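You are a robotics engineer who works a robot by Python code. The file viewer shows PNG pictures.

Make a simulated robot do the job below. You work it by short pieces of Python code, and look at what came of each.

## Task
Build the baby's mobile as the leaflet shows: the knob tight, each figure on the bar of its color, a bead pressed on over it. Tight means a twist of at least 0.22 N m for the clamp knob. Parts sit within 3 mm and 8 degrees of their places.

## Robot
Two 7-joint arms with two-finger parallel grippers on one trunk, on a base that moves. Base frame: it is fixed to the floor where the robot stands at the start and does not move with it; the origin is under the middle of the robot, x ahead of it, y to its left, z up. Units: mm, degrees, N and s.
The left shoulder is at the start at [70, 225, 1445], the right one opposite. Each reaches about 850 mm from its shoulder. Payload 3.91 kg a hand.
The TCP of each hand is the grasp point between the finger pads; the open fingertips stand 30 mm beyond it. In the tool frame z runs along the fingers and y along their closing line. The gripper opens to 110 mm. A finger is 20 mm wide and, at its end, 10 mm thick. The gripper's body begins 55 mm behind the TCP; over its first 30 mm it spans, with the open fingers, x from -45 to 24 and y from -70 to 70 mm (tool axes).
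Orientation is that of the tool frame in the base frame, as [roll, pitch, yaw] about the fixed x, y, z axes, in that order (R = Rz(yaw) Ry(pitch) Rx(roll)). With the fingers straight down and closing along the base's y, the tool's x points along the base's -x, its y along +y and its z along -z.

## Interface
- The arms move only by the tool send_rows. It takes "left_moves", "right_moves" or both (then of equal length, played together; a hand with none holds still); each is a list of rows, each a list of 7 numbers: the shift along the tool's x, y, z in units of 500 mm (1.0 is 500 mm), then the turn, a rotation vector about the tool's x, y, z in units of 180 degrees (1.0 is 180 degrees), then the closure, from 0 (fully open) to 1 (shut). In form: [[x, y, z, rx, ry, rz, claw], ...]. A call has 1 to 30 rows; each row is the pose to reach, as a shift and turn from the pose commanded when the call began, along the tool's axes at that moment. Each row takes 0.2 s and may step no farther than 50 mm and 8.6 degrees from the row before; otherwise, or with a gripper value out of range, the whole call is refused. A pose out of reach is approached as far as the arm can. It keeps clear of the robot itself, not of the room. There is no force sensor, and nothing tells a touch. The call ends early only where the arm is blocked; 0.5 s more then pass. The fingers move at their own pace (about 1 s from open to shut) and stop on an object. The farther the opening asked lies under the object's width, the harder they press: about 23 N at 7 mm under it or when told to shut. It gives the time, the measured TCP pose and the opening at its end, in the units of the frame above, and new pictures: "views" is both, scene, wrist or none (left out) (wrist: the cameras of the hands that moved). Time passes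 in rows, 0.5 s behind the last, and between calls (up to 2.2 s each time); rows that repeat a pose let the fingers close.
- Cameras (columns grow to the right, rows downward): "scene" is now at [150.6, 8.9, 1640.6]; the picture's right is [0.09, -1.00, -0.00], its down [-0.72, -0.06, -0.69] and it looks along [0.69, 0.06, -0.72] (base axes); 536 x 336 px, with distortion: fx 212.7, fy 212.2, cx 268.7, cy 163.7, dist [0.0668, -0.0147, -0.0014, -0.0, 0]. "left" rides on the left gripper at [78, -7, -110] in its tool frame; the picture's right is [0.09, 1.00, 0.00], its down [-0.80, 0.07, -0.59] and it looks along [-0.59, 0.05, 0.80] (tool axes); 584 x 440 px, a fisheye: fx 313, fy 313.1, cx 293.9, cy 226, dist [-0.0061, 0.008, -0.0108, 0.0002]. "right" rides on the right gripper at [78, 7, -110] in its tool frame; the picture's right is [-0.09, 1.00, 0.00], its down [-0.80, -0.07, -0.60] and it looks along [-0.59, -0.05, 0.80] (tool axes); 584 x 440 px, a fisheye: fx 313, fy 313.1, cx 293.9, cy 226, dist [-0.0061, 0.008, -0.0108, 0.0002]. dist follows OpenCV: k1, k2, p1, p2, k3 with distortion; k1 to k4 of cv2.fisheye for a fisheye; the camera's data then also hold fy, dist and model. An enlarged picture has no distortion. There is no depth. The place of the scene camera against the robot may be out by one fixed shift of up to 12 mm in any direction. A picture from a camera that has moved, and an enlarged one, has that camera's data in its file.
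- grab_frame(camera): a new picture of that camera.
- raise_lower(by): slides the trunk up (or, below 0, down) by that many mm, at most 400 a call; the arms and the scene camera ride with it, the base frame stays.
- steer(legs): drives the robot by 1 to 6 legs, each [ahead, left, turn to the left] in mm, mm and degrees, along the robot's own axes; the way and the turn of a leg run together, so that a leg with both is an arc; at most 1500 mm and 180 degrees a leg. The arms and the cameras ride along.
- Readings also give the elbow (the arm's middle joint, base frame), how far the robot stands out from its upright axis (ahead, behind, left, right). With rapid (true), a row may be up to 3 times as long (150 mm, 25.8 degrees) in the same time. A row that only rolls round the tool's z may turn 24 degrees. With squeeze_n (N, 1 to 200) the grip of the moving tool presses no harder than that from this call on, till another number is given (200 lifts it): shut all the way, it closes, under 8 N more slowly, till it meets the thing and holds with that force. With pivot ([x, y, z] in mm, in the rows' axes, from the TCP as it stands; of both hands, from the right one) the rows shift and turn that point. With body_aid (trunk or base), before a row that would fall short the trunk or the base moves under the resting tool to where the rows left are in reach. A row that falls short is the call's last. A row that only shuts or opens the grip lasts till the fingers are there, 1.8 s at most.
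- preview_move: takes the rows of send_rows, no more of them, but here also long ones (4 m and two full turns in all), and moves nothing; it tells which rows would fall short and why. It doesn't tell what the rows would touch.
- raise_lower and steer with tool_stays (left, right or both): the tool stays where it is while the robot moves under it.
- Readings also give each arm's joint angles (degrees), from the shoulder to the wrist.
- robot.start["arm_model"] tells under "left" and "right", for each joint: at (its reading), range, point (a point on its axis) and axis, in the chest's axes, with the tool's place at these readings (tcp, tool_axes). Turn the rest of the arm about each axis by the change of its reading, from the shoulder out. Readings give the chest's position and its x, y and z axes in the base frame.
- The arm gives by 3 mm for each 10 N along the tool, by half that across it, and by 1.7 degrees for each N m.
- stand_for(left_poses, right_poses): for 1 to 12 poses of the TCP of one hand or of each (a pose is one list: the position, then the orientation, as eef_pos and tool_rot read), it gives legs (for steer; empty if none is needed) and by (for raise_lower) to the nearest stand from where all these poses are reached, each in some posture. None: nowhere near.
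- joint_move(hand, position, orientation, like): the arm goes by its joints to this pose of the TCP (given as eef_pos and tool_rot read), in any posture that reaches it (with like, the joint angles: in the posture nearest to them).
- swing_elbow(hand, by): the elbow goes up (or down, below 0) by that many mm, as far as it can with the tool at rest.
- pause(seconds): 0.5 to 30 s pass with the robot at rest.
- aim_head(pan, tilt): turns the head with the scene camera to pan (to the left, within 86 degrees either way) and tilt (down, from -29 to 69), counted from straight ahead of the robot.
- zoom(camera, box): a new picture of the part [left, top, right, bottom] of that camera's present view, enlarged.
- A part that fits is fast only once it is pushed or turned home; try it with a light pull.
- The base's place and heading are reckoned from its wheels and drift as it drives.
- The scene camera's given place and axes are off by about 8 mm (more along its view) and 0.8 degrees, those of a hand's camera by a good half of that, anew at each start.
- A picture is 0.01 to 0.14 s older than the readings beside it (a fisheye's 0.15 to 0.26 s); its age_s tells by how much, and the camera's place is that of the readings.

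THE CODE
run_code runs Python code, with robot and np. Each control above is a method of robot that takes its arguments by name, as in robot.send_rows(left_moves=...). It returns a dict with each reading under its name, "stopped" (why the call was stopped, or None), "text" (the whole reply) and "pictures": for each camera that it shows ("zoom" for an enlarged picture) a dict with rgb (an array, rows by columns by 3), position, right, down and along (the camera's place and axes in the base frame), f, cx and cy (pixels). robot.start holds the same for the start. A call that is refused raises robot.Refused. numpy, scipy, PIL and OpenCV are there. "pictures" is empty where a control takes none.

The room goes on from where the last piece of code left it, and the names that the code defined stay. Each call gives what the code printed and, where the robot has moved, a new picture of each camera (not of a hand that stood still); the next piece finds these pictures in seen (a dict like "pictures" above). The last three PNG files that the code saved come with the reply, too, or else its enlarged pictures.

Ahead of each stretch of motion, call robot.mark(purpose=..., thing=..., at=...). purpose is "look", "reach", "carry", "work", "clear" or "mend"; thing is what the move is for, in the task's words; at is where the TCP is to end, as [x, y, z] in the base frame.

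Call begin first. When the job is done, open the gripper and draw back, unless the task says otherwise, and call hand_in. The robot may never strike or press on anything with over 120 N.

Request:
begin()

```text
The code runs in /workdir/runs/start0.
clock: 0.0
left_eef_pos: [517.6, 261.2, 968.4]
left_tool_rot: [180.0, -0.1, 180.0]
left_opening: 110.1
left_joint angles: [12.7, 0.9, 5.4, 81.1, -4.1, -93.7, -1.4]
left_elbow: [157.1, 233.3, 1157.0]
right_eef_pos: [403.3, -184.7, 963.7]
right_tool_rot: [-180.0, -0.1, 179.9]
right_opening: 110.1
right_joint angles: [-9.0, 1.4, -7.7, 104.0, 2.5, -94.8, 5.3]
right_elbow: [41.8, -229.9, 1149.4]
trunk travel left (down, up): [-940.0, 0.0]
robot x, y, heading: [-2.5, -1.4, 0.1]
stands out: [563.0, 265.0, 331.0, 283.0]
chest position: [4.8, 0.2, 1445.1]
chest axes: [[1.0, 0.0, -0.0031], [0.0, 1.0, -0.0002], [0.0031, 0.0002, 1.0]]
head pan, tilt: [5.1, 46.2]
at 0 s; pictures: scene, right, left
```

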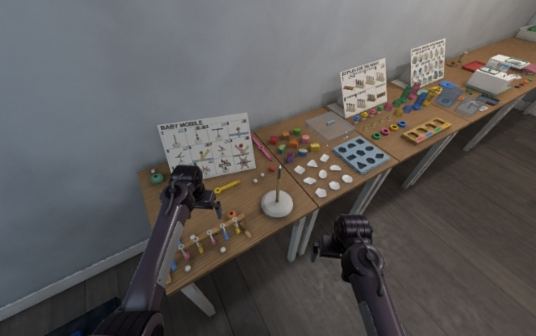

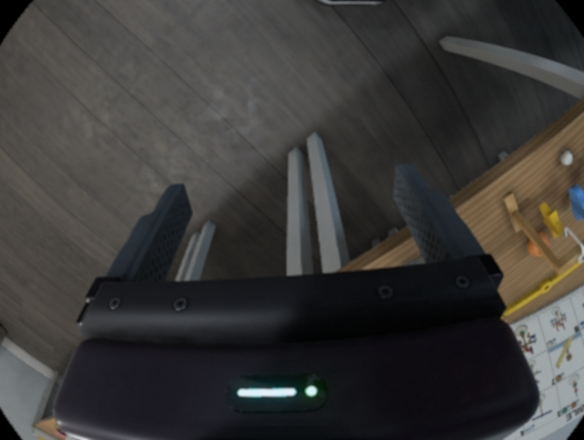

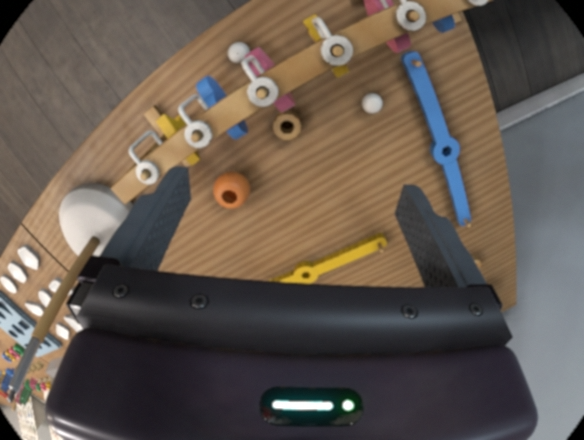

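```python
import json
print(robot.start.keys())
print(robot.start['arm_model'])
for k,v in robot.start['pictures'].items():
    print(k,{a:b for a,b in v.items() if a!='rgb'})
z=robot.zoom(camera='scene',box=[150,105,265,190])
print(z['text'])
z=robot.zoom(camera='scene',box=[135,160,310,290])
```

```text
dict_keys(['stopped', 'text', 'clock', 'left_eef_pos', 'left_tool_rot', 'left_opening', 'left_joint angles', 'left_elbow', 'right_eef_pos', 'right_tool_rot', 'right_opening', 'right_joint angles', 'right_elbow', 'trunk travel left (down, up)', 'robot x, y, heading', 'stands out', 'chest position', 'chest axes', 'head pan, tilt', 'pictures', 'arm_model'])
{'left': {'at': [12.73, 0.95, 5.39, 81.07, -4.05, -93.73, -1.41], 'range': [[-66.0, 170.0], [-23.0, 147.0], [-147.0, 147.0], [2.0, 144.0], [-84.0, 84.0], [-115.0, 115.0], [-172.0, 172.0]], 'point': [[65.6, 154.7, 0.4], [65.6, 224.7, 0.4], [85.7, 226.2, -87.3], [152.0, 231.6, -287.5], [436.4, 258.8, -287.5], [511.2, 260.6, -282.2], [511.5, 260.6, -337.2]], 'axis': [[0.0, -1.0, -0.0002], [0.9747, 0.0, 0.2234], [-0.2234, -0.0167, 0.9746], [0.0951, -0.9955, 0.0047], [-0.0701, -0.002, 0.9975], [0.0248, -0.9997, -0.0002], [-0.0051, -0.0003, 1.0]], 'slides': [False, False, False, False, False, False, False], 'tcp': [512.1, 260.7, -472.2], 'tool_axes': [[-1.0, -0.0001, -0.0051], [-0.0001, 1.0, 0.0003], [0.0051, 0.0003, -1.0]]}, 'right': {'at': [-8.98, 1.45, -7.69, 103.97, 2.49, -94.75, 5.35], 'range': [[-66.0, 170.0], [-23.0, 147.0], [-147.0, 147.0], [2.0, 144.0], [-84.0, 84.0], [-115.0, 115.0], [-172.0, 172.0]], 'point': [[65.6, -155.3, 0.4], [65.6, -225.3, 0.3], [51.8, -227.6, -88.6], [39.2, -230.2, -299.1], [322.2, -191.3, -294.0], [396.6, -184.3, -287.4], [396.9, -184.3, -342.4]], 'axis': [[0.0, -1.0, -0.0002], [-0.9882, 0.0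, 0.1531], [-0.153, -0.025, -0.9879], [0.1361, -0.9907, 0.004], [0.0877, 0.008, -0.9961], [0.0931, -0.9957, 0.0002], [0.0052, 0.0003, -1.0]], 'slides': [False, False, False, False, False, False, False], 'tcp': [397.6, -184.3, -477.4], 'tool_axes': [[-1.0, 0.0001, -0.0052], [0.0001, 1.0, 0.0003], [0.0052, 0.0003, -1.0]]}}
scene {'position': array([ 150.6,    8.9, 1640.6]), 'right': array([ 8.89e-02, -9.96e-01, -1.00e-04]), 'down': array([-0.7204, -0.0643, -0.6905]), 'along': array([ 0.6878,  0.0614, -0.7233]), 'f': 212.7, 'cx': 268.7, 'cy': 163.7, 'fy': 212.2, 'dist': array([ 0.0668, -0.0147, -0.0014, -0.    ,  0.    ]), 'model': 'radial', 'age_s': 0.038}
right {'position': array([ 325.6, -177. , 1074.5]), 'right': array([8.93e-02, 9.96e-01, 4.00e-04]), 'down': array([ 0.8017, -0.0721,  0.5934]), 'along': array([ 0.591 , -0.0526, -0.8049]), 'f': 313.0, 'cx': 293.9, 'cy': 226.0, 'fy': 313.1, 'dist': array([-0.0061,  0.008 , -0.0108,  0.0002]), 'model': 'fisheye', 'age_s': 0.194}
left {'position': array([ 439.5,  255.2, 1079.7]), 'right': array([-8.720e-02,  9.962e-01,  5.000e-04]), 'down': array([0.8017, 0.0699, 0.5935]), 'along': array([ 0.5913,  0.0521, -0.8047]), 'f': 313.0, 'cx': 293.9, 'cy': 226.0, 'fy': 313.1, 'dist': array([-0.0061,  0.008 , -0.0108,  0.0002]), 'model': 'fisheye', 'age_s': 0.164}
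3.91 times; it has an f, cx and cy of its own
at 0 s; pictures: 002_zoom.png, 003_zoom.png
```

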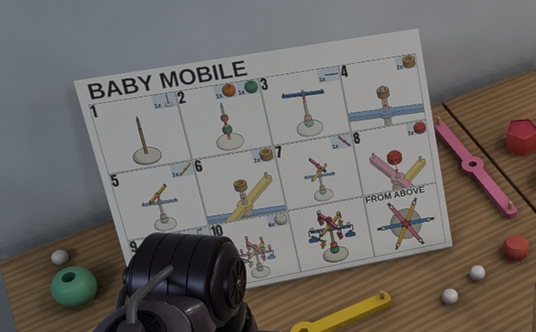

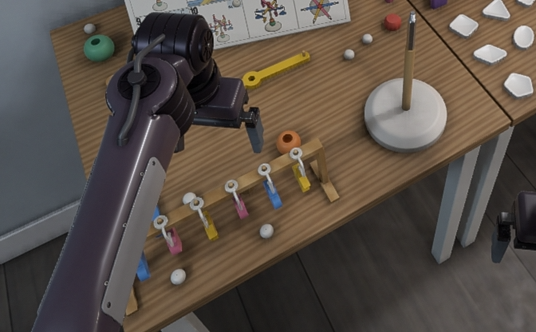

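```python
from PIL import Image
import cv2
def zs(cam,box,name,scale=2):
    z=robot.zoom(camera=cam,box=box)
    p=z['pictures']['zoom']
    im=Image.fromarray(p['rgb'])
    if scale!=1: im=im.resize((int(im.width*scale),int(im.height*scale)),Image.LANCZOS)
    im.save(name)
    return p
a=zs('scene',[155,115,215,160],'a.png')
b=zs('scene',[200,110,260,155],'b.png')
c=zs('scene',[195,140,260,185],'c.png')
print({k:v for k,v in a.items() if k!='rgb'})
```

```text
{'position': array([ 150.6,    8.9, 1640.6]), 'right': array([ 8.89e-02, -9.96e-01, -1.00e-04]), 'down': array([-0.7204, -0.0643, -0.6905]), 'along': array([ 0.6878,  0.0614, -0.7233]), 'f': 1573.0, 'cx': 878.1, 'cy': 357.9, 'age_s': 0.038}
at 0 s; pictures: a.png, b.png, c.png
```

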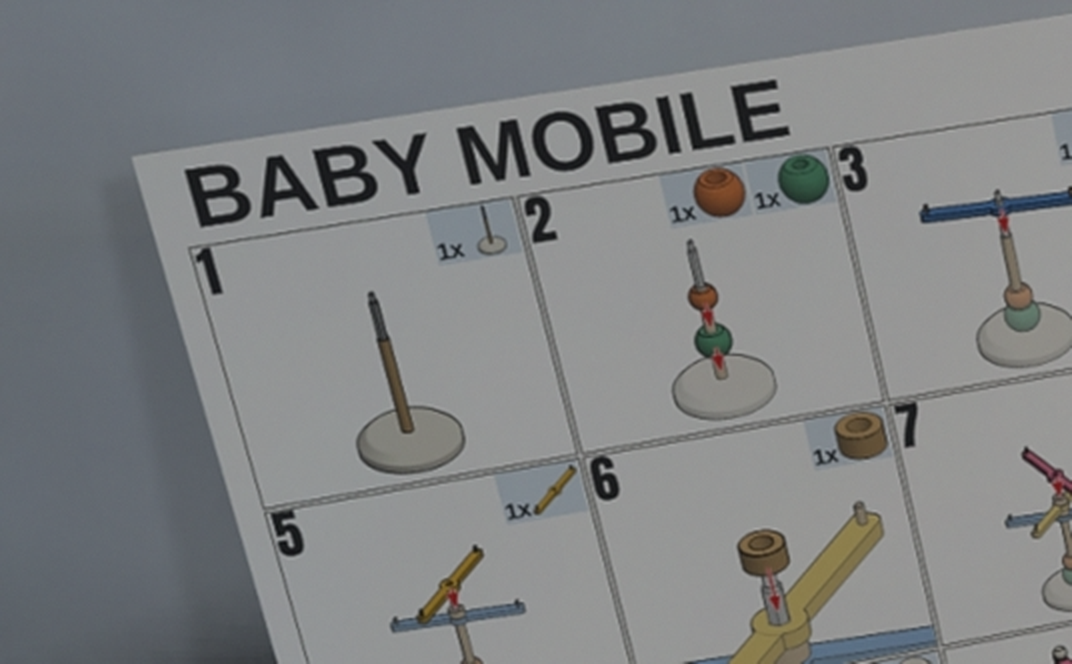

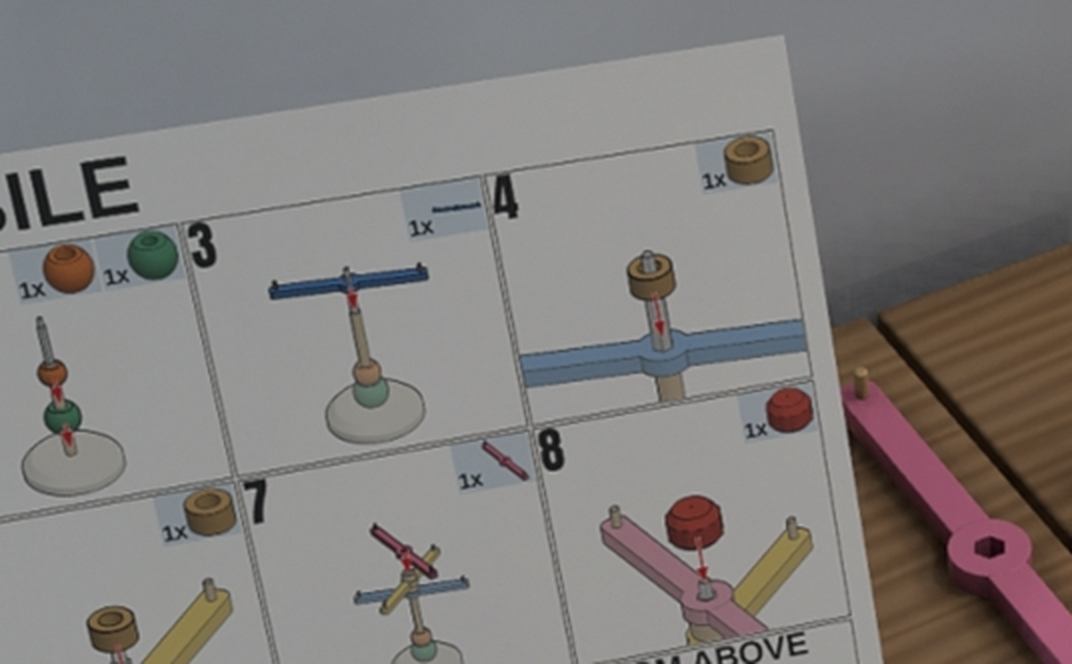

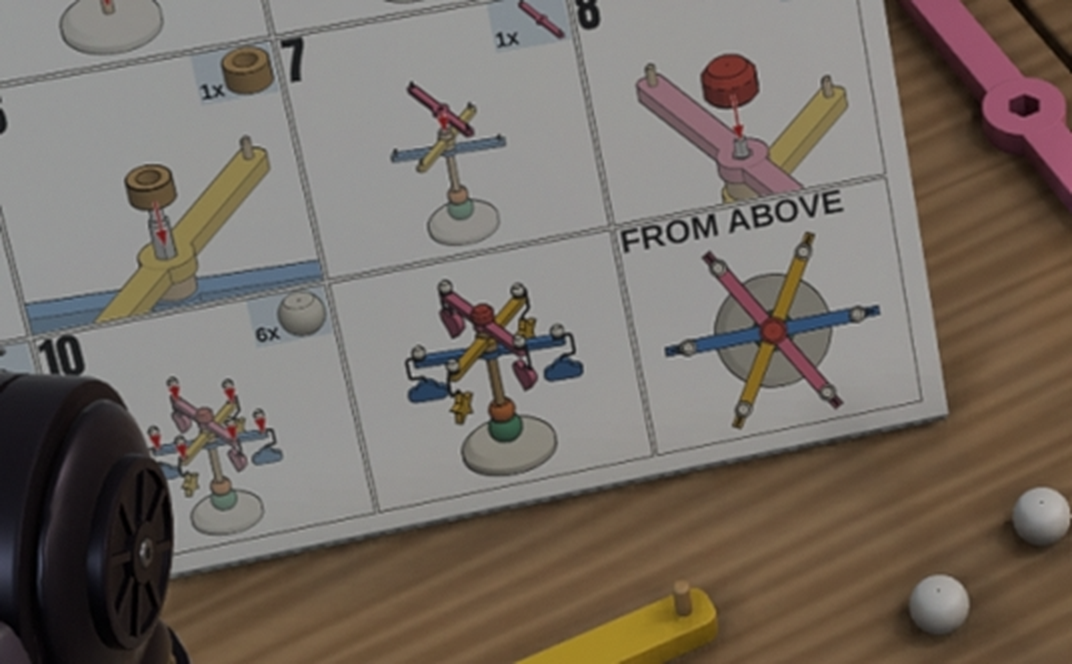

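```python
a=zs('scene',[245,160,305,222],'a.png')
b=zs('scene',[195,200,265,260],'b.png')
c=zs('scene',[155,225,225,285],'c.png')
for p in (a,b,c): print(p['f'],p['cx'],p['cy'],p['rgb'].shape)
```

```text
1140.2 234.2 19.8 (332, 536, 3)
1188.3 482.1 -201.7 (332, 536, 3)
1196.4 701.6 -339.2 (332, 536, 3)
at 0 s; pictures: a.png, b.png, c.png
```

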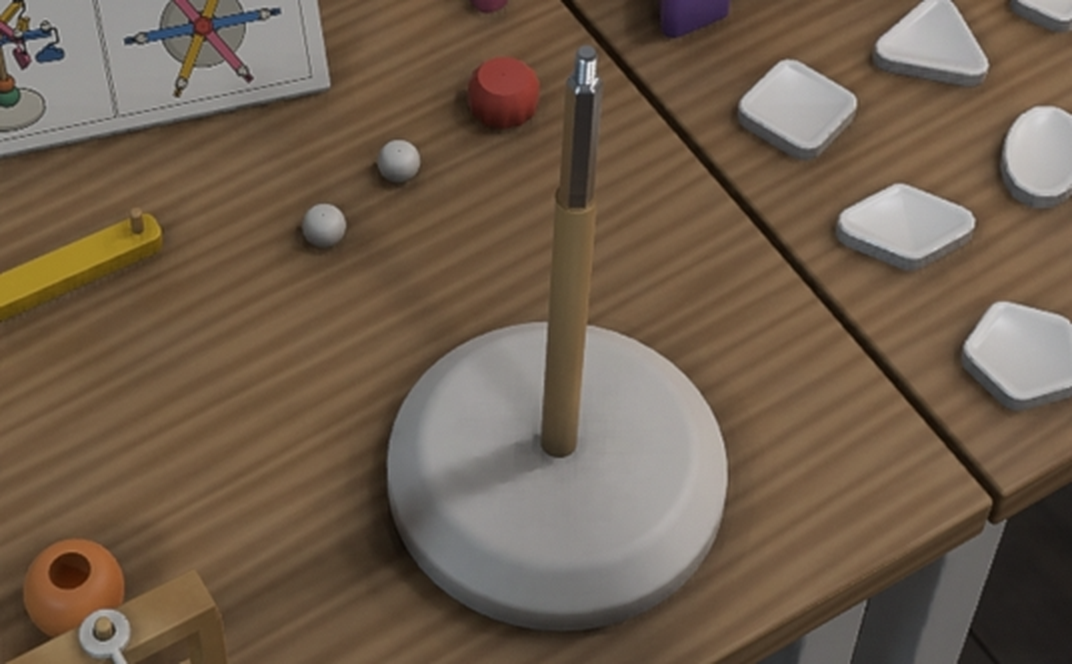

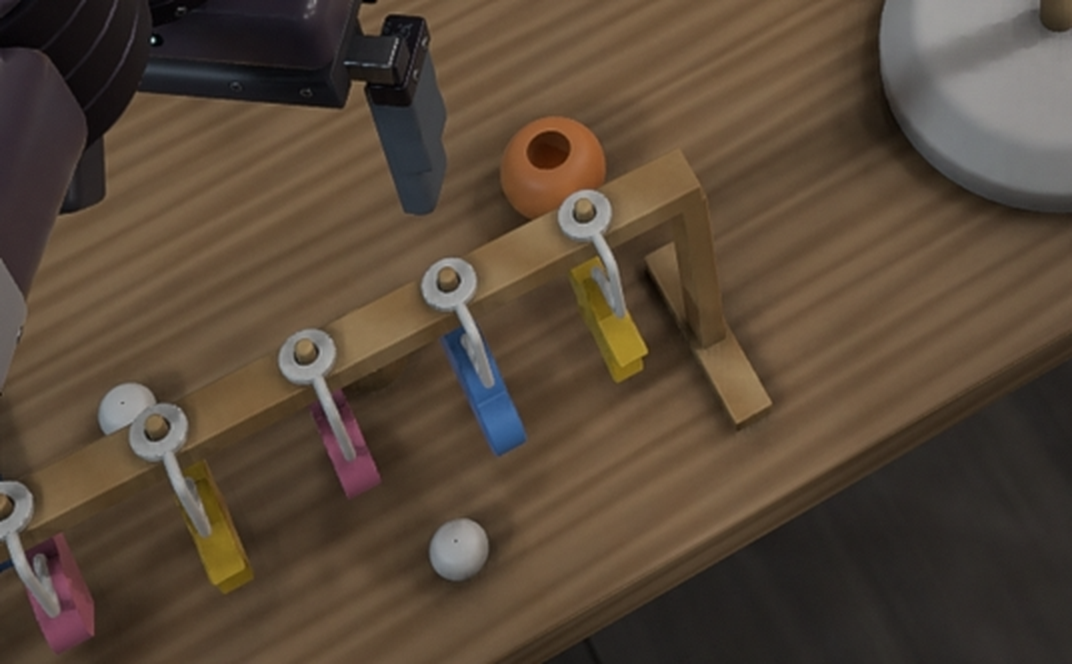

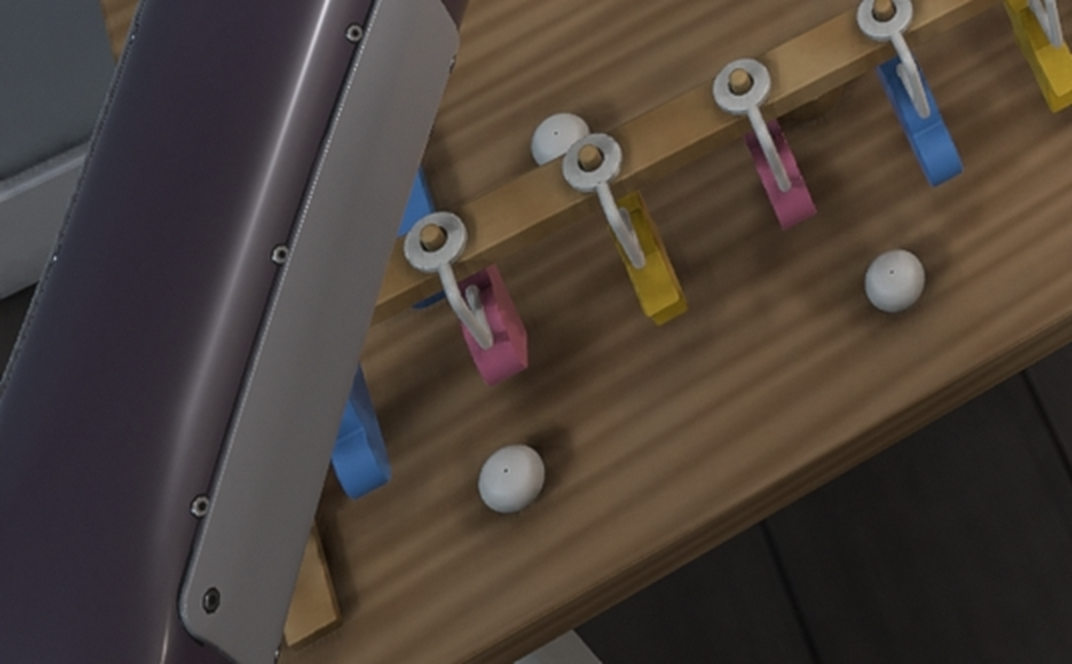

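```python
a1=zs('left',[100,30,320,220],'a.png')
b1=zs('left',[290,0,520,230],'b.png')
c1=zs('left',[0,170,160,410],'c.png')
for p in (a1,b1,c1): print({k:v for k,v in p.items() if k!='rgb'},p['rgb'].shape)
```

```text
{'position': array([ 439.5,  255.2, 1079.7]), 'right': array([-8.720e-02,  9.962e-01,  5.000e-04]), 'down': array([0.8017, 0.0699, 0.5935]), 'along': array([ 0.5913,  0.0521, -0.8047]), 'f': 610.5, 'cx': 524.6, 'cy': 562.8, 'age_s': 0.164} (584, 584, 3)
{'position': array([ 439.5,  255.2, 1079.7]), 'right': array([-8.720e-02,  9.962e-01,  5.000e-04]), 'down': array([0.8017, 0.0699, 0.5935]), 'along': array([ 0.5913,  0.0521, -0.8047]), 'f': 487.8, 'cx': 7.2, 'cy': 576.1, 'age_s': 0.164} (584, 584, 3)
{'position': array([ 439.5,  255.2, 1079.7]), 'right': array([-8.720e-02,  9.962e-01,  5.000e-04]), 'down': array([0.8017, 0.0699, 0.5935]), 'along': array([ 0.5913,  0.0521, -0.8047]), 'f': 242.0, 'cx': 518.7, 'cy': 64.9, 'age_s': 0.164} (584, 584, 3)
at 0 s; pictures: a.png, b.png, c.png
```

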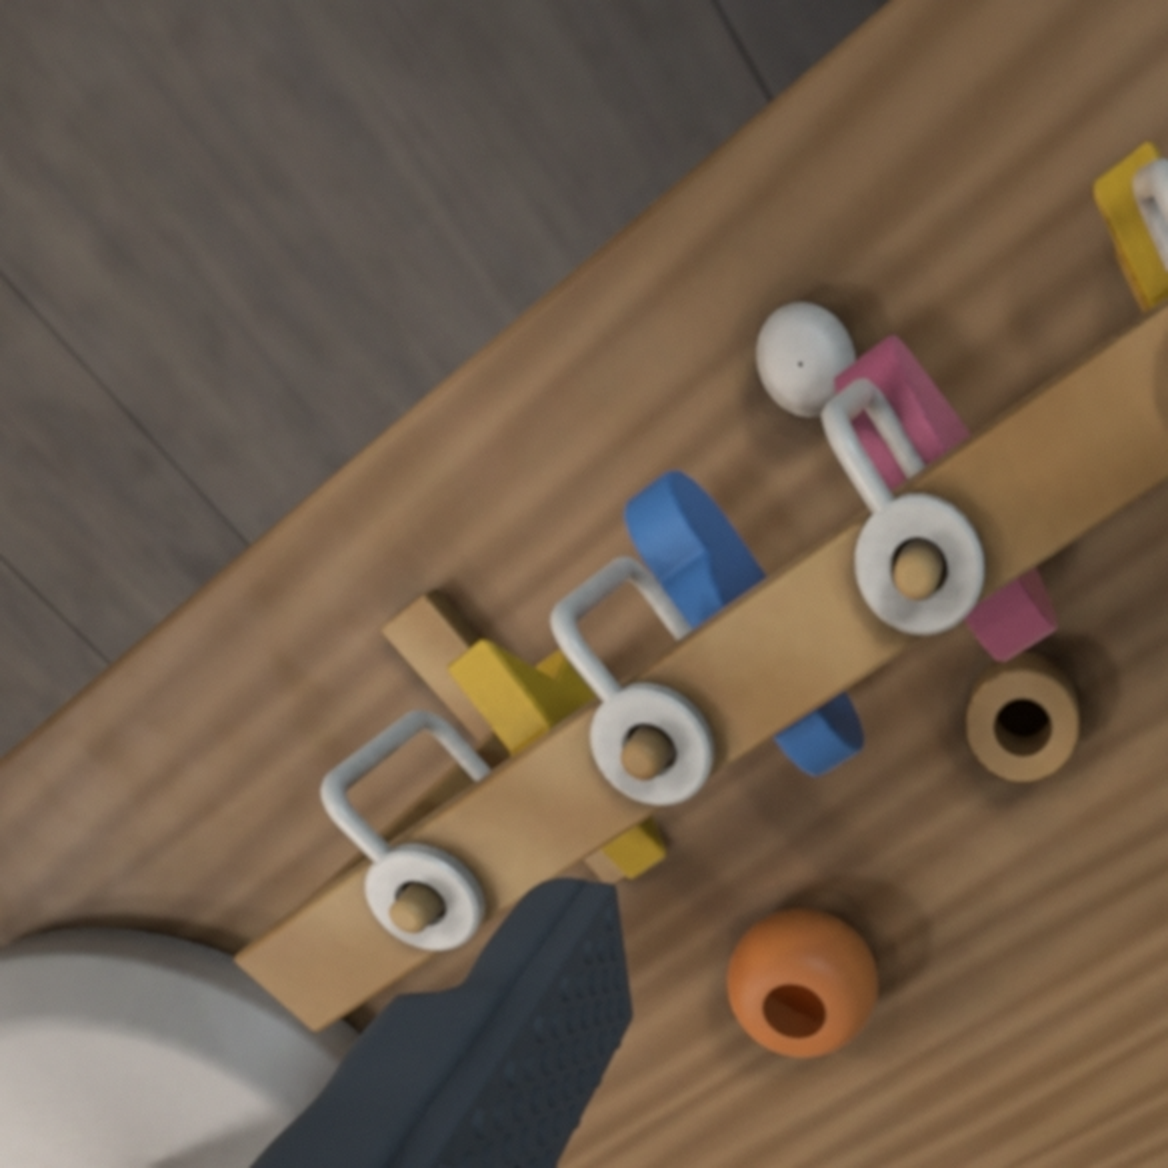

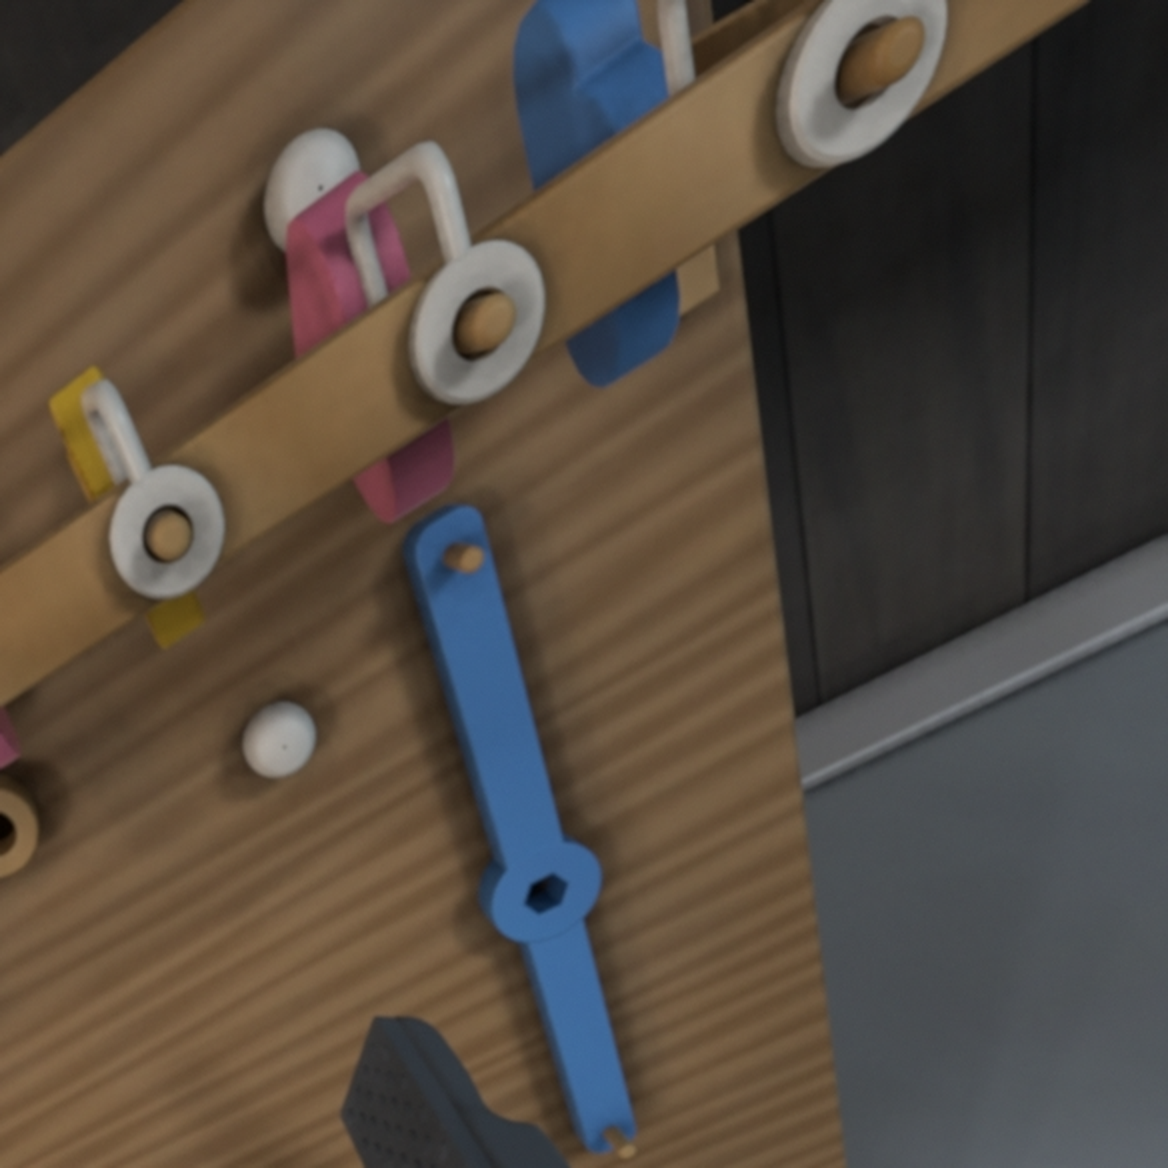

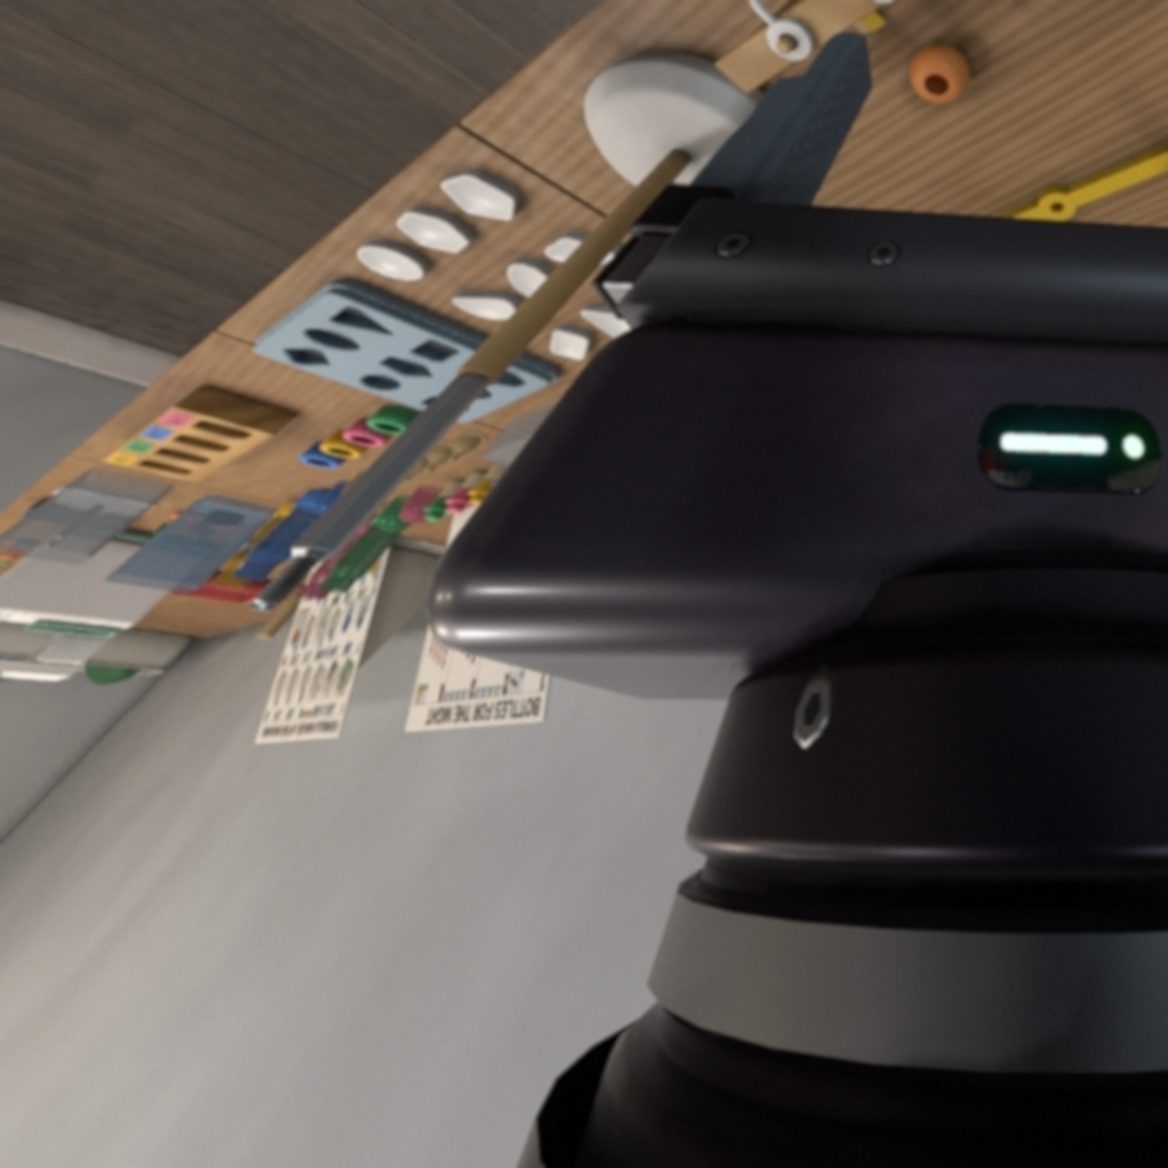

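```python
from scipy.spatial.transform import Rotation as Rot
np.set_printoptions(precision=2,suppress=True,linewidth=150)
def camR(p):
    M=np.array([p['right'],p['down'],p['along']],float).T
    U,S,Vt=np.linalg.svd(M); return U@Vt
def ray_cam(p,u,v):
    fy=p.get('fy',p['f'])
    x=(u-p['cx'])/p['f']; y=(v-p['cy'])/fy
    m=p.get('model')
    if m=='fisheye':
        k=p['dist']; rd=np.hypot(x,y); th=rd
        for _ in range(30):
            th=rd/(1+k[0]*th**2+k[1]*th**4+k[2]*th**6+k[3]*th**8)
        s=np.sin(th)/max(rd,1e-9)
        d=np.array([x*s,y*s,np.cos(th)])
    elif m=='radial':
        K=np.array([[p['f'],0,p['cx']],[0,fy,p['cy']],[0,0,1]])
        q=cv2.undistortPointsIter(np.array([[[u,v]]],float),K,np.array(p['dist'],float),None,None,(cv2.TERM_CRITERIA_COUNT|cv2.TERM_CRITERIA_EPS,100,1e-10))[0,0]
        d=np.array([q[0],q[1],1])
    else: d=np.array([x,y,1.])
    return d/np.linalg.norm(d)
def ray(p,u,v,s=1):
    u=(u+0.5)/s-0.5; v=(v+0.5)/s-0.5
    return np.array(p['position'],float),camR(p)@ray_cam(p,u,v)
def proj(p,X,s=1):
    X=np.atleast_2d(np.array(X,float)); c=(X-p['position'])@camR(p)
    fy=p.get('fy',p['f']); m=p.get('model')
    if m=='fisheye':
        k=p['dist']; r=np.hypot(c[:,0],c[:,1]); th=np.arctan2(r,c[:,2])
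        rd=th*(1+k[0]*th**2+k[1]*th**4+k[2]*th**6+k[3]*th**8)
        x=c[:,0]/r*rd; y=c[:,1]/r*rd
    else:
        x=c[:,0]/c[:,2]; y=c[:,1]/c[:,2]
        if m=='radial':
            k1,k2,p1,p2,k3=p['dist']; r2=x*x+y*y; g=1+k1*r2+k2*r2**2+k3*r2**3
            x,y=x*g+2*p1*x*y+p2*(r2+2*x*x), y*g+p1*(r2+2*y*y)+2*p2*x*y
    uv=np.c_[x*p['f']+p['cx'],y*fy+p['cy']]
    return ((uv+0.5)*s-0.5).squeeze()
def tri(*rays):
    A=np.zeros((3,3)); b=np.zeros(3)
    for o,d in rays:
        M=np.eye(3)-np.outer(d,d); A+=M; b+=M@o
    X=np.linalg.solve(A,b)
    return X,np.array([np.linalg.norm(np.cross(X-o,d)) for o,d in rays])
def onz(r,z):
    o,d=r; return o+d*(z-o[2])/d[2]
print('bead',tri(ray(b,458,549,2),ray(a1,805,360,2)))
print('bead',tri(ray(c,511,479,2),ray(b1,315,195,2)))
print('bead',tri(ray(c,559,140,2),ray(b1,280,740,2)))
print('orange hole',tri(ray(b,548,150,2),ray(a1,794,1011,2)))
print('peg1',tri(ray(b,584,206,2),ray(a1,410,911,2)))
print('peg2',tri(ray(b,447,276,2),ray(a1,644,756,2)))
print('peg3',tri(ray(b,305,348,2),ray(a1,917,572,2)))
print('peg4',tri(ray(c,588,154,2),ray(b1,170,535,2)))
print('peg5',tri(ray(c,431,235,2),ray(b1,490,318,2)))
print('post top',tri(ray(a,586,52,2),ray(c1,260,606,2)))
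print('post shoulder',tri(ray(a,576,200,2),ray(c1,475,372,2)))
print('post foot',tri(ray(a,559,447,2),ray(c1,682,158,2)))
print('rack foot',tri(ray(b,738,425,2),ray(a1,428,594,2)), tri(ray(b,771,403,2),ray(a1,383,630,2)))
```

```text
bead (array([462.99, 212.77, 819.02]), array([0.1, 0.1]))
bead (array([393.44, 318.32, 808.91]), array([6.82, 6.82]))
bead (array([481.96, 317.73, 871.39]), array([5.31, 5.31]))
orange hole (array([601.35, 208.72, 834.4 ]), array([8.27, 8.27]))
peg1 (array([532.11, 170.96, 923.98]), array([6.8, 6.8]))
peg2 (array([500.75, 209.08, 933.19]), array([4.88, 4.88]))
peg3 (array([470.15, 243.58, 946.76]), array([1.48, 1.48]))
peg4 (array([444.85, 277.01, 949.41]), array([4.17, 4.17]))
peg5 (array([422.23, 318.33, 929.79]), array([8.18, 8.18]))
post top (array([ 700.66,   11.72, 1048.05]), array([9.7, 9.7]))
post shoulder (array([697.45,  13.37, 968.61]), array([9.97, 9.97]))
post foot (array([693.52,  17.6 , 810.94]), array([7.37, 7.37]))
rack foot (array([518.66, 126.49, 801.9 ]), array([4.43, 4.43])) (array([527.25, 115.48, 802.7 ]), array([4.79, 4.79]))
at 0 s; pictures: none, as the robot has not moved
```

```python
S0=robot.start['pictures']['scene']; L0=robot.start['pictures']['left']; R0=robot.start['pictures']['right']
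d=zs('scene',[130,150,200,200],'a.png')
e=zs('scene',[235,125,305,180],'b.png')
f=zs('scene',[120,100,340,320],'c.png')
for n,(u,v,z) in dict(green=(157,178,820),beadfar=(153,171,810),knob=(272,169,815),pinkhub=(264,150,810),yellowhub=(217,190,810),FR=(319,207,800),FL=(167,296,800),BL=(138,170,800),BR=(253,130,800),stand=(277,203,825)).items():
    print(n,onz(ray(S0,u,v),z))
for n,(u,v,z) in dict(bluehub=(446,151,810),blue1=(414,62,815),blue2=(466,223,815),yhub=(306,273,810),yend=(382,241,815),spacer=(287,126,815),spacer2=(478,263,815),orange=(231,190,820),bead=(372,103,810)).items():
    print(n,onz(ray(L0,u,v),z))
```

```text
green [784.07 618.57 820.  ]
beadfar [835.26 666.74 810.  ]
knob [898.87  58.37 815.  ]
pinkhub [1046.76  116.07  810.  ]
yellowhub [743.66 311.44 810.  ]
FR [ 698.12 -171.99  800.  ]
FL [305.95 365.48 800.  ]
BL [843.58 753.   800.  ]
BR [1239.61  207.37  800.  ]
stand [685.44  19.2  825.  ]
bluehub [532.07 415.49 810.  ]
blue1 [453.04 358.74 815.  ]
blue2 [612.25 471.65 815.  ]
yhub [707.06 293.5  810.  ]
yend [646.22 372.63 815.  ]
spacer [526.2  256.85 815.  ]
spacer2 [673.74 522.38 815.  ]
orange [592.53 207.69 820.  ]
bead [497.57 329.48 810.  ]
at 0 s; pictures: a.png, b.png, c.png
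```

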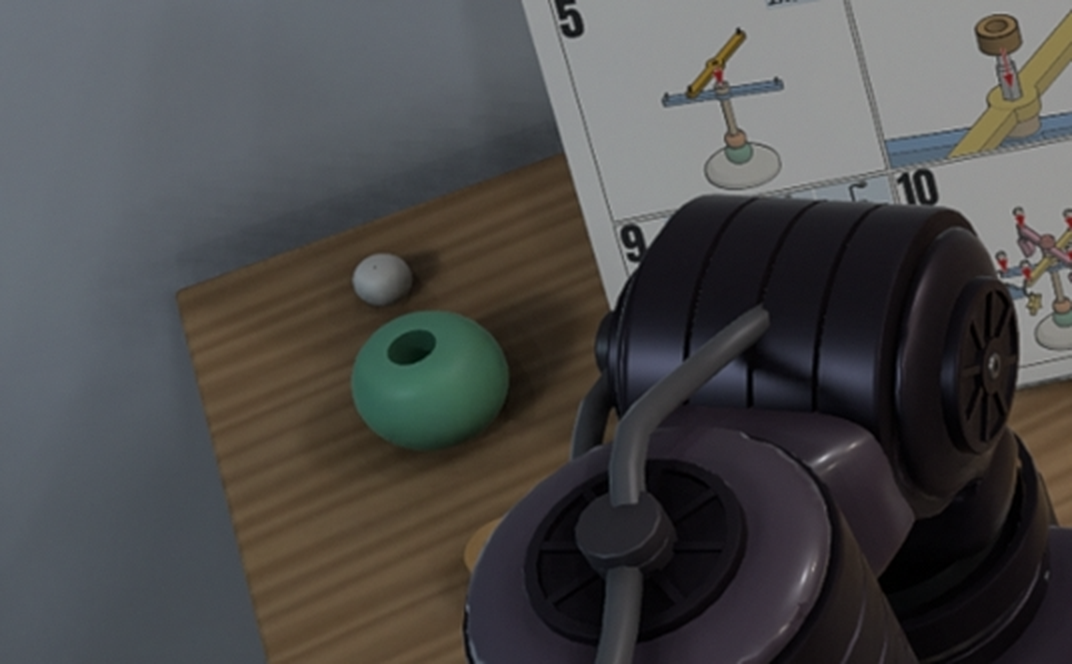

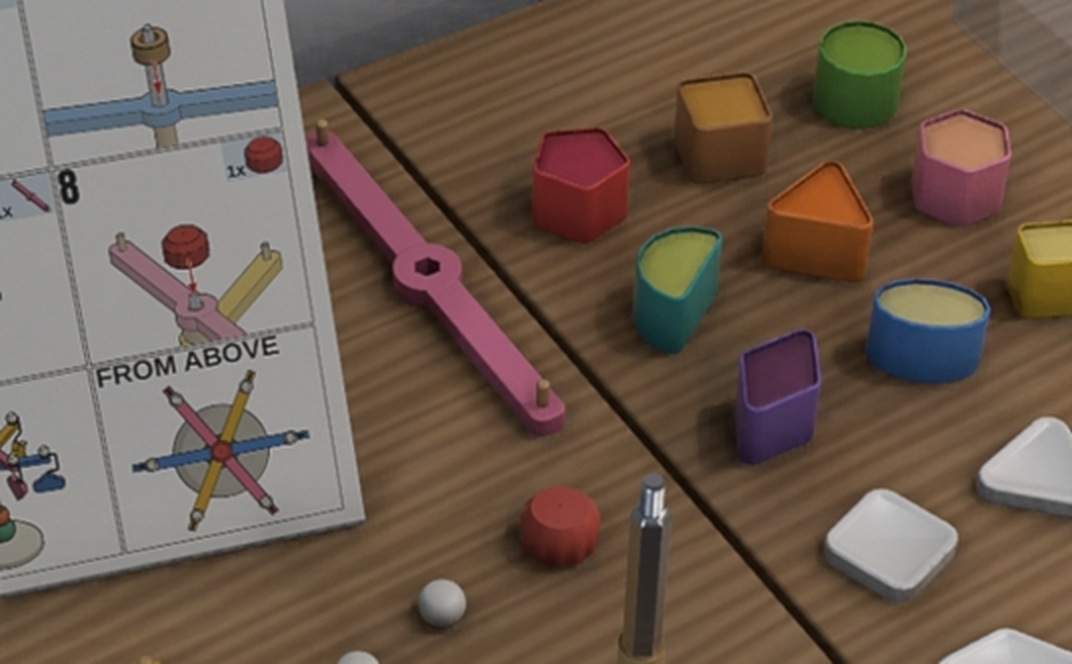

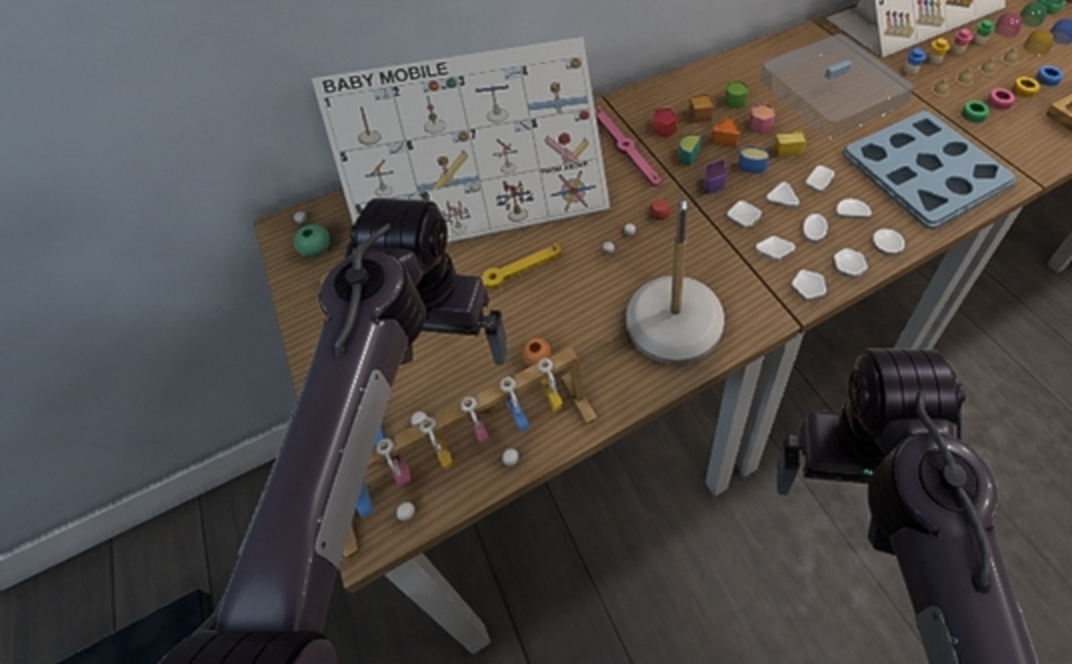

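```python
d=zs('right',[220,0,460,120],'a.png',1.5)
e=zs('scene',[0,200,260,336],'b.png')
f=zs('right',[150,0,584,330],'c.png',1.5)
for n,(u,v,z) in dict(legFR=(294,150,0),legFR2=(314,134,0),legFL=(443,42,0),base=(350,4,50),base2=(350,4,200),baseL=(384,2,100),baseR=(320,0,100)).items():
    print(n,onz(ray(R0,u,v),z))
for n,(u,v,z) in dict(legFR=(291,260,0),legFR2=(300,254,0),legFL=(213,316,0),box=(87,297,0),box2=(87,297,200)).items():
    print(n,onz(ray(S0,u,v),z))
```

```text
legFR [ 768.63 -215.89    0.  ]
legFR2 [ 711.72 -138.57    0.  ]
legFL [372.29 337.91   0.  ]
base [256.36   1.27  50.  ]
base2 [266.5  -24.83 200.  ]
baseL [251.02  95.79 100.  ]
baseR [244.78 -94.07 100.  ]
legFR [ 744.21 -103.16    0.  ]
legFR2 [ 793.63 -169.93    0.  ]
legFL [372.34 376.24   0.  ]
box [ 416.15 1210.14    0.  ]
box2 [ 383.78 1063.7   200.  ]
at 0 s; pictures: a.png, b.png, c.png
```

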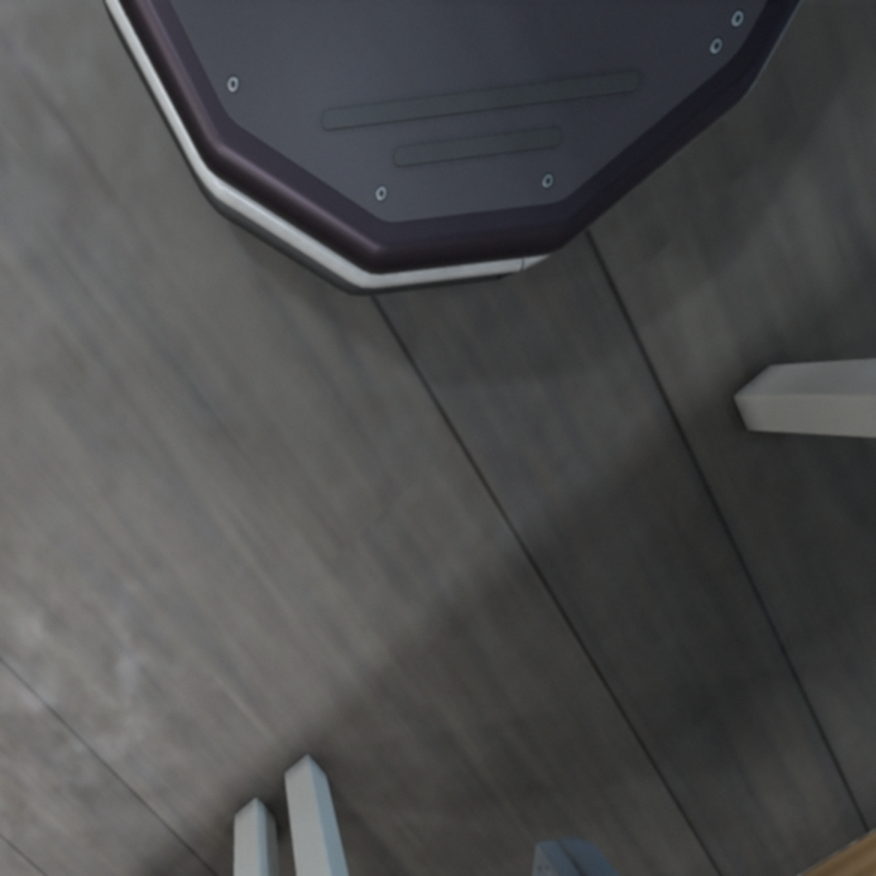

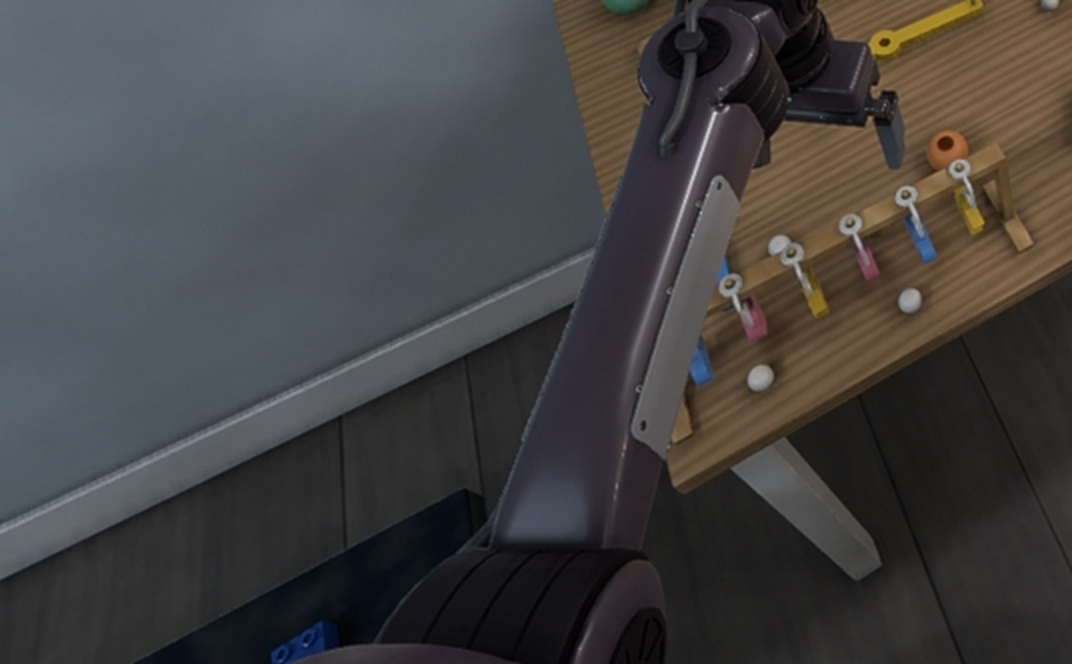

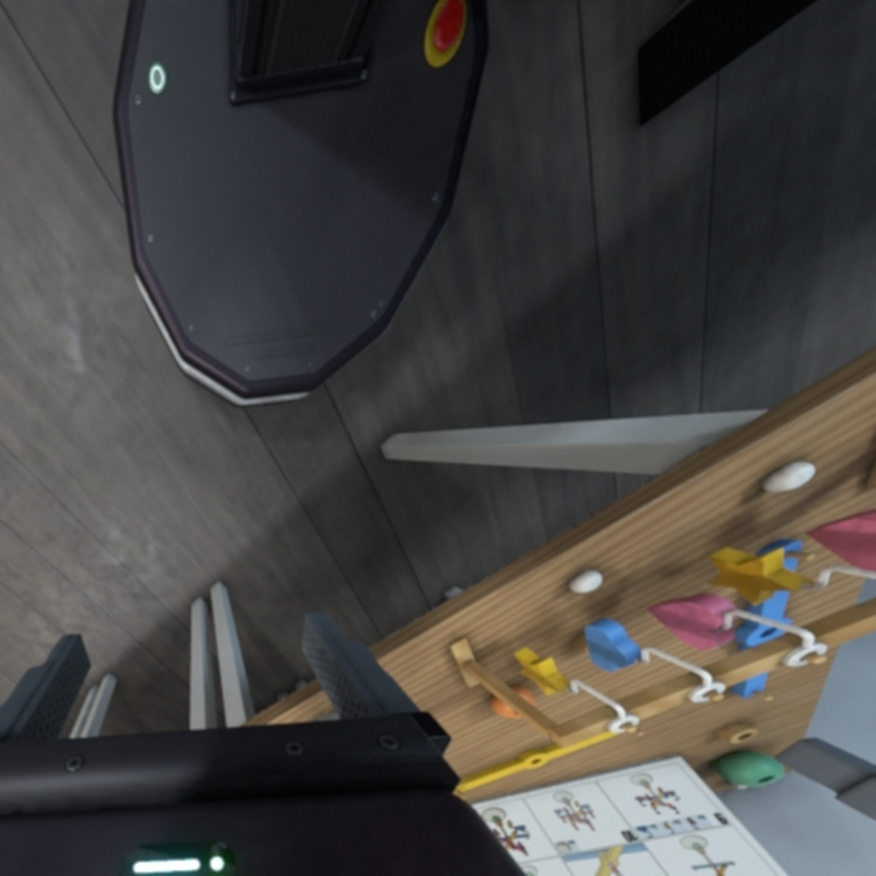

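```python
import time
AM=robot.start['arm_model']
def fk(h,q,full=False):
    m=AM[h]; R=np.eye(3); t=np.zeros(3); pts=[]; axs=[]
    for i in range(7):
        ax=np.array(m['axis'][i]); ax=ax/np.linalg.norm(ax); p=np.array(m['point'][i])
        pts.append(R@p+t); axs.append(R@ax)
        Ri=Rot.from_rotvec(ax*np.radians(q[i]-m['at'][i])).as_matrix()
        t=R@(p-Ri@p)+t; R=R@Ri
    T=np.array(m['tool_axes']).T; U,S,Vt=np.linalg.svd(T); T=U@Vt
    P=R@np.array(m['tcp'])+t
    if full: return P,R@T,np.array(pts),np.array(axs)
    return P,R@T
def ik(h,P,Rm,q0=None,marg=4,it=80):
    m=AM[h]; lo=np.array(m['range'])[:,0]+marg; hi=np.array(m['range'])[:,1]-marg
    q=np.clip(np.array(m['at'] if q0 is None else q0,float),lo,hi)
    for k in range(it):
        p,R,pts,axs=fk(h,q,True)
        e=np.r_[P-p,200*Rot.from_matrix(Rm@R.T).as_rotvec()]
        if np.linalg.norm(e)<0.3: return q,np.linalg.norm(e)
        J=np.vstack([np.cross(axs,p-pts).T,200*axs.T])
        w=np.ones(7)
        for _ in range(3):
            Jw=J*w; dq=w*(Jw.T@np.linalg.solve(Jw@Jw.T+300*np.eye(6),e))
            bad=((q>=hi-1e-6)&(dq>0))|((q<=lo+1e-6)&(dq<0))
            if not bad.any(): break
            w[bad]=0
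        dq=np.degrees(dq); dq*=min(1,20/np.abs(dq).max()); q=np.clip(q+dq,lo,hi)
    return q,np.linalg.norm(e)
print(fk('left',AM['left']['at']))
print(fk('left',[0,0,0,2,0,0,0],True))
print(fk('right',[0,0,0,2,0,0,0],True))
import inspect
print([x for x in dir(robot) if not x.startswith('_')])
for n in ['send_rows','preview_move','steer','raise_lower','stand_for','joint_move','grab_frame','mark','aim_head']:
    try: print(n,inspect.signature(getattr(robot,n)))
    except Exception as ex: print(n,ex)
print(robot.start['text'])
```

```text
(array([ 512.1,  260.7, -472.2]), array([[-1.  , -0.  ,  0.01],
       [-0.  ,  1.  ,  0.  ],
       [-0.01,  0.  , -1.  ]]))
(array([  87.45,  224.88, -849.91]), array([[-1.  ,  0.  ,  0.04],
       [ 0.  ,  1.  ,  0.  ],
       [-0.04,  0.  , -1.  ]]), array([[  65.6 ,  154.7 ,    0.4 ],
       [  65.6 ,  224.7 ,    0.4 ],
       [  65.88,  224.71,  -89.59],
       [  86.52,  224.75, -299.53],
       [  77.39,  224.83, -585.09],
       [  80.28,  224.79, -660.04],
       [  82.4 ,  224.79, -715.  ]]), array([[ 0.  , -1.  , -0.  ],
       [ 1.  ,  0.  ,  0.  ],
       [-0.  , -0.  ,  1.  ],
       [-0.  , -1.  , -0.  ],
       [ 1.  , -0.  ,  0.04],
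       [-0.  , -1.  , -0.  ],
       [-0.04, -0.  ,  1.  ]]))
(array([  87.22, -225.13, -849.97]), array([[-1.  , -0.  ,  0.04],
       [-0.  ,  1.  ,  0.  ],
       [-0.04,  0.  , -1.  ]]), array([[  65.6 , -155.3 ,    0.4 ],
       [  65.61, -225.3 ,    0.3 ],
       [  65.86, -225.32,  -89.69],
       [  86.45, -225.28, -299.58],
       [  77.2 , -225.19, -585.13],
       [  80.03, -225.13, -660.1 ],
       [  82.12, -225.13, -715.06]]), array([[ 0.  , -1.  , -0.  ],
       [-1.  ,  0.  , -0.  ],
       [ 0.  ,  0.  , -1.  ],
       [ 0.  , -1.  , -0.  ],
       [-1.  , -0.  , -0.04],
       [ 0.  , -1.  , -0.  ],
       [ 0.04,  0.  , -1.  ]]))
['Refused', 'start']
send_rows (**given)
preview_move (**given)
steer (**given)
raise_lower (**given)
stand_for (**given)
joint_move (**given)
grab_frame (**given)
mark (**given)
aim_head (**given)
clock: 0.0
left_eef_pos: [517.6, 261.2, 968.4]
left_tool_rot: [180.0, -0.1, 180.0]
left_opening: 110.1
left_joint angles: [12.7, 0.9, 5.4, 81.1, -4.1, -93.7, -1.4]
left_elbow: [157.1, 233.3, 1157.0]
right_eef_pos: [403.3, -184.7, 963.7]
right_tool_rot: [-180.0, -0.1, 179.9]
right_opening: 110.1
right_joint angles: [-9.0, 1.4, -7.7, 104.0, 2.5, -94.8, 5.3]
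right_elbow: [41.8, -229.9, 1149.4]
trunk travel left (down, up): [-940.0, 0.0]
robot x, y, heading: [-2.5, -1.4, 0.1]
stands out: [563.0, 265.0, 331.0, 283.0]
chest position: [4.8, 0.2, 1445.1]
chest axes: [[1.0, 0.0, -0.0031], [0.0, 1.0, -0.0002], [0.0031, 0.0002, 1.0]]
head pan, tilt: [5.1, 46.2]
at 0 s; pictures: none, as the robot has not moved
```

```python
r1=zs('right',[490,170,584,290],'a.png')
r2=zs('right',[505,265,584,350],'b.png')
r3=zs('scene',[228,150,256,176],'c.png')
for p in (r1,r2,r3): print(p['f'],p['cx'],p['cy'],p['rgb'].shape,p['along'])
```

```text
889.2 -645.4 274.3 (584, 584, 3) [ 0.59 -0.05 -0.8 ]
856.6 -691.7 -44.6 (584, 584, 3) [ 0.59 -0.05 -0.8 ]
2707.6 606.9 174.5 (332, 536, 3) [ 0.69  0.06 -0.72]
at 0 s; pictures: a.png, b.png, c.png
```

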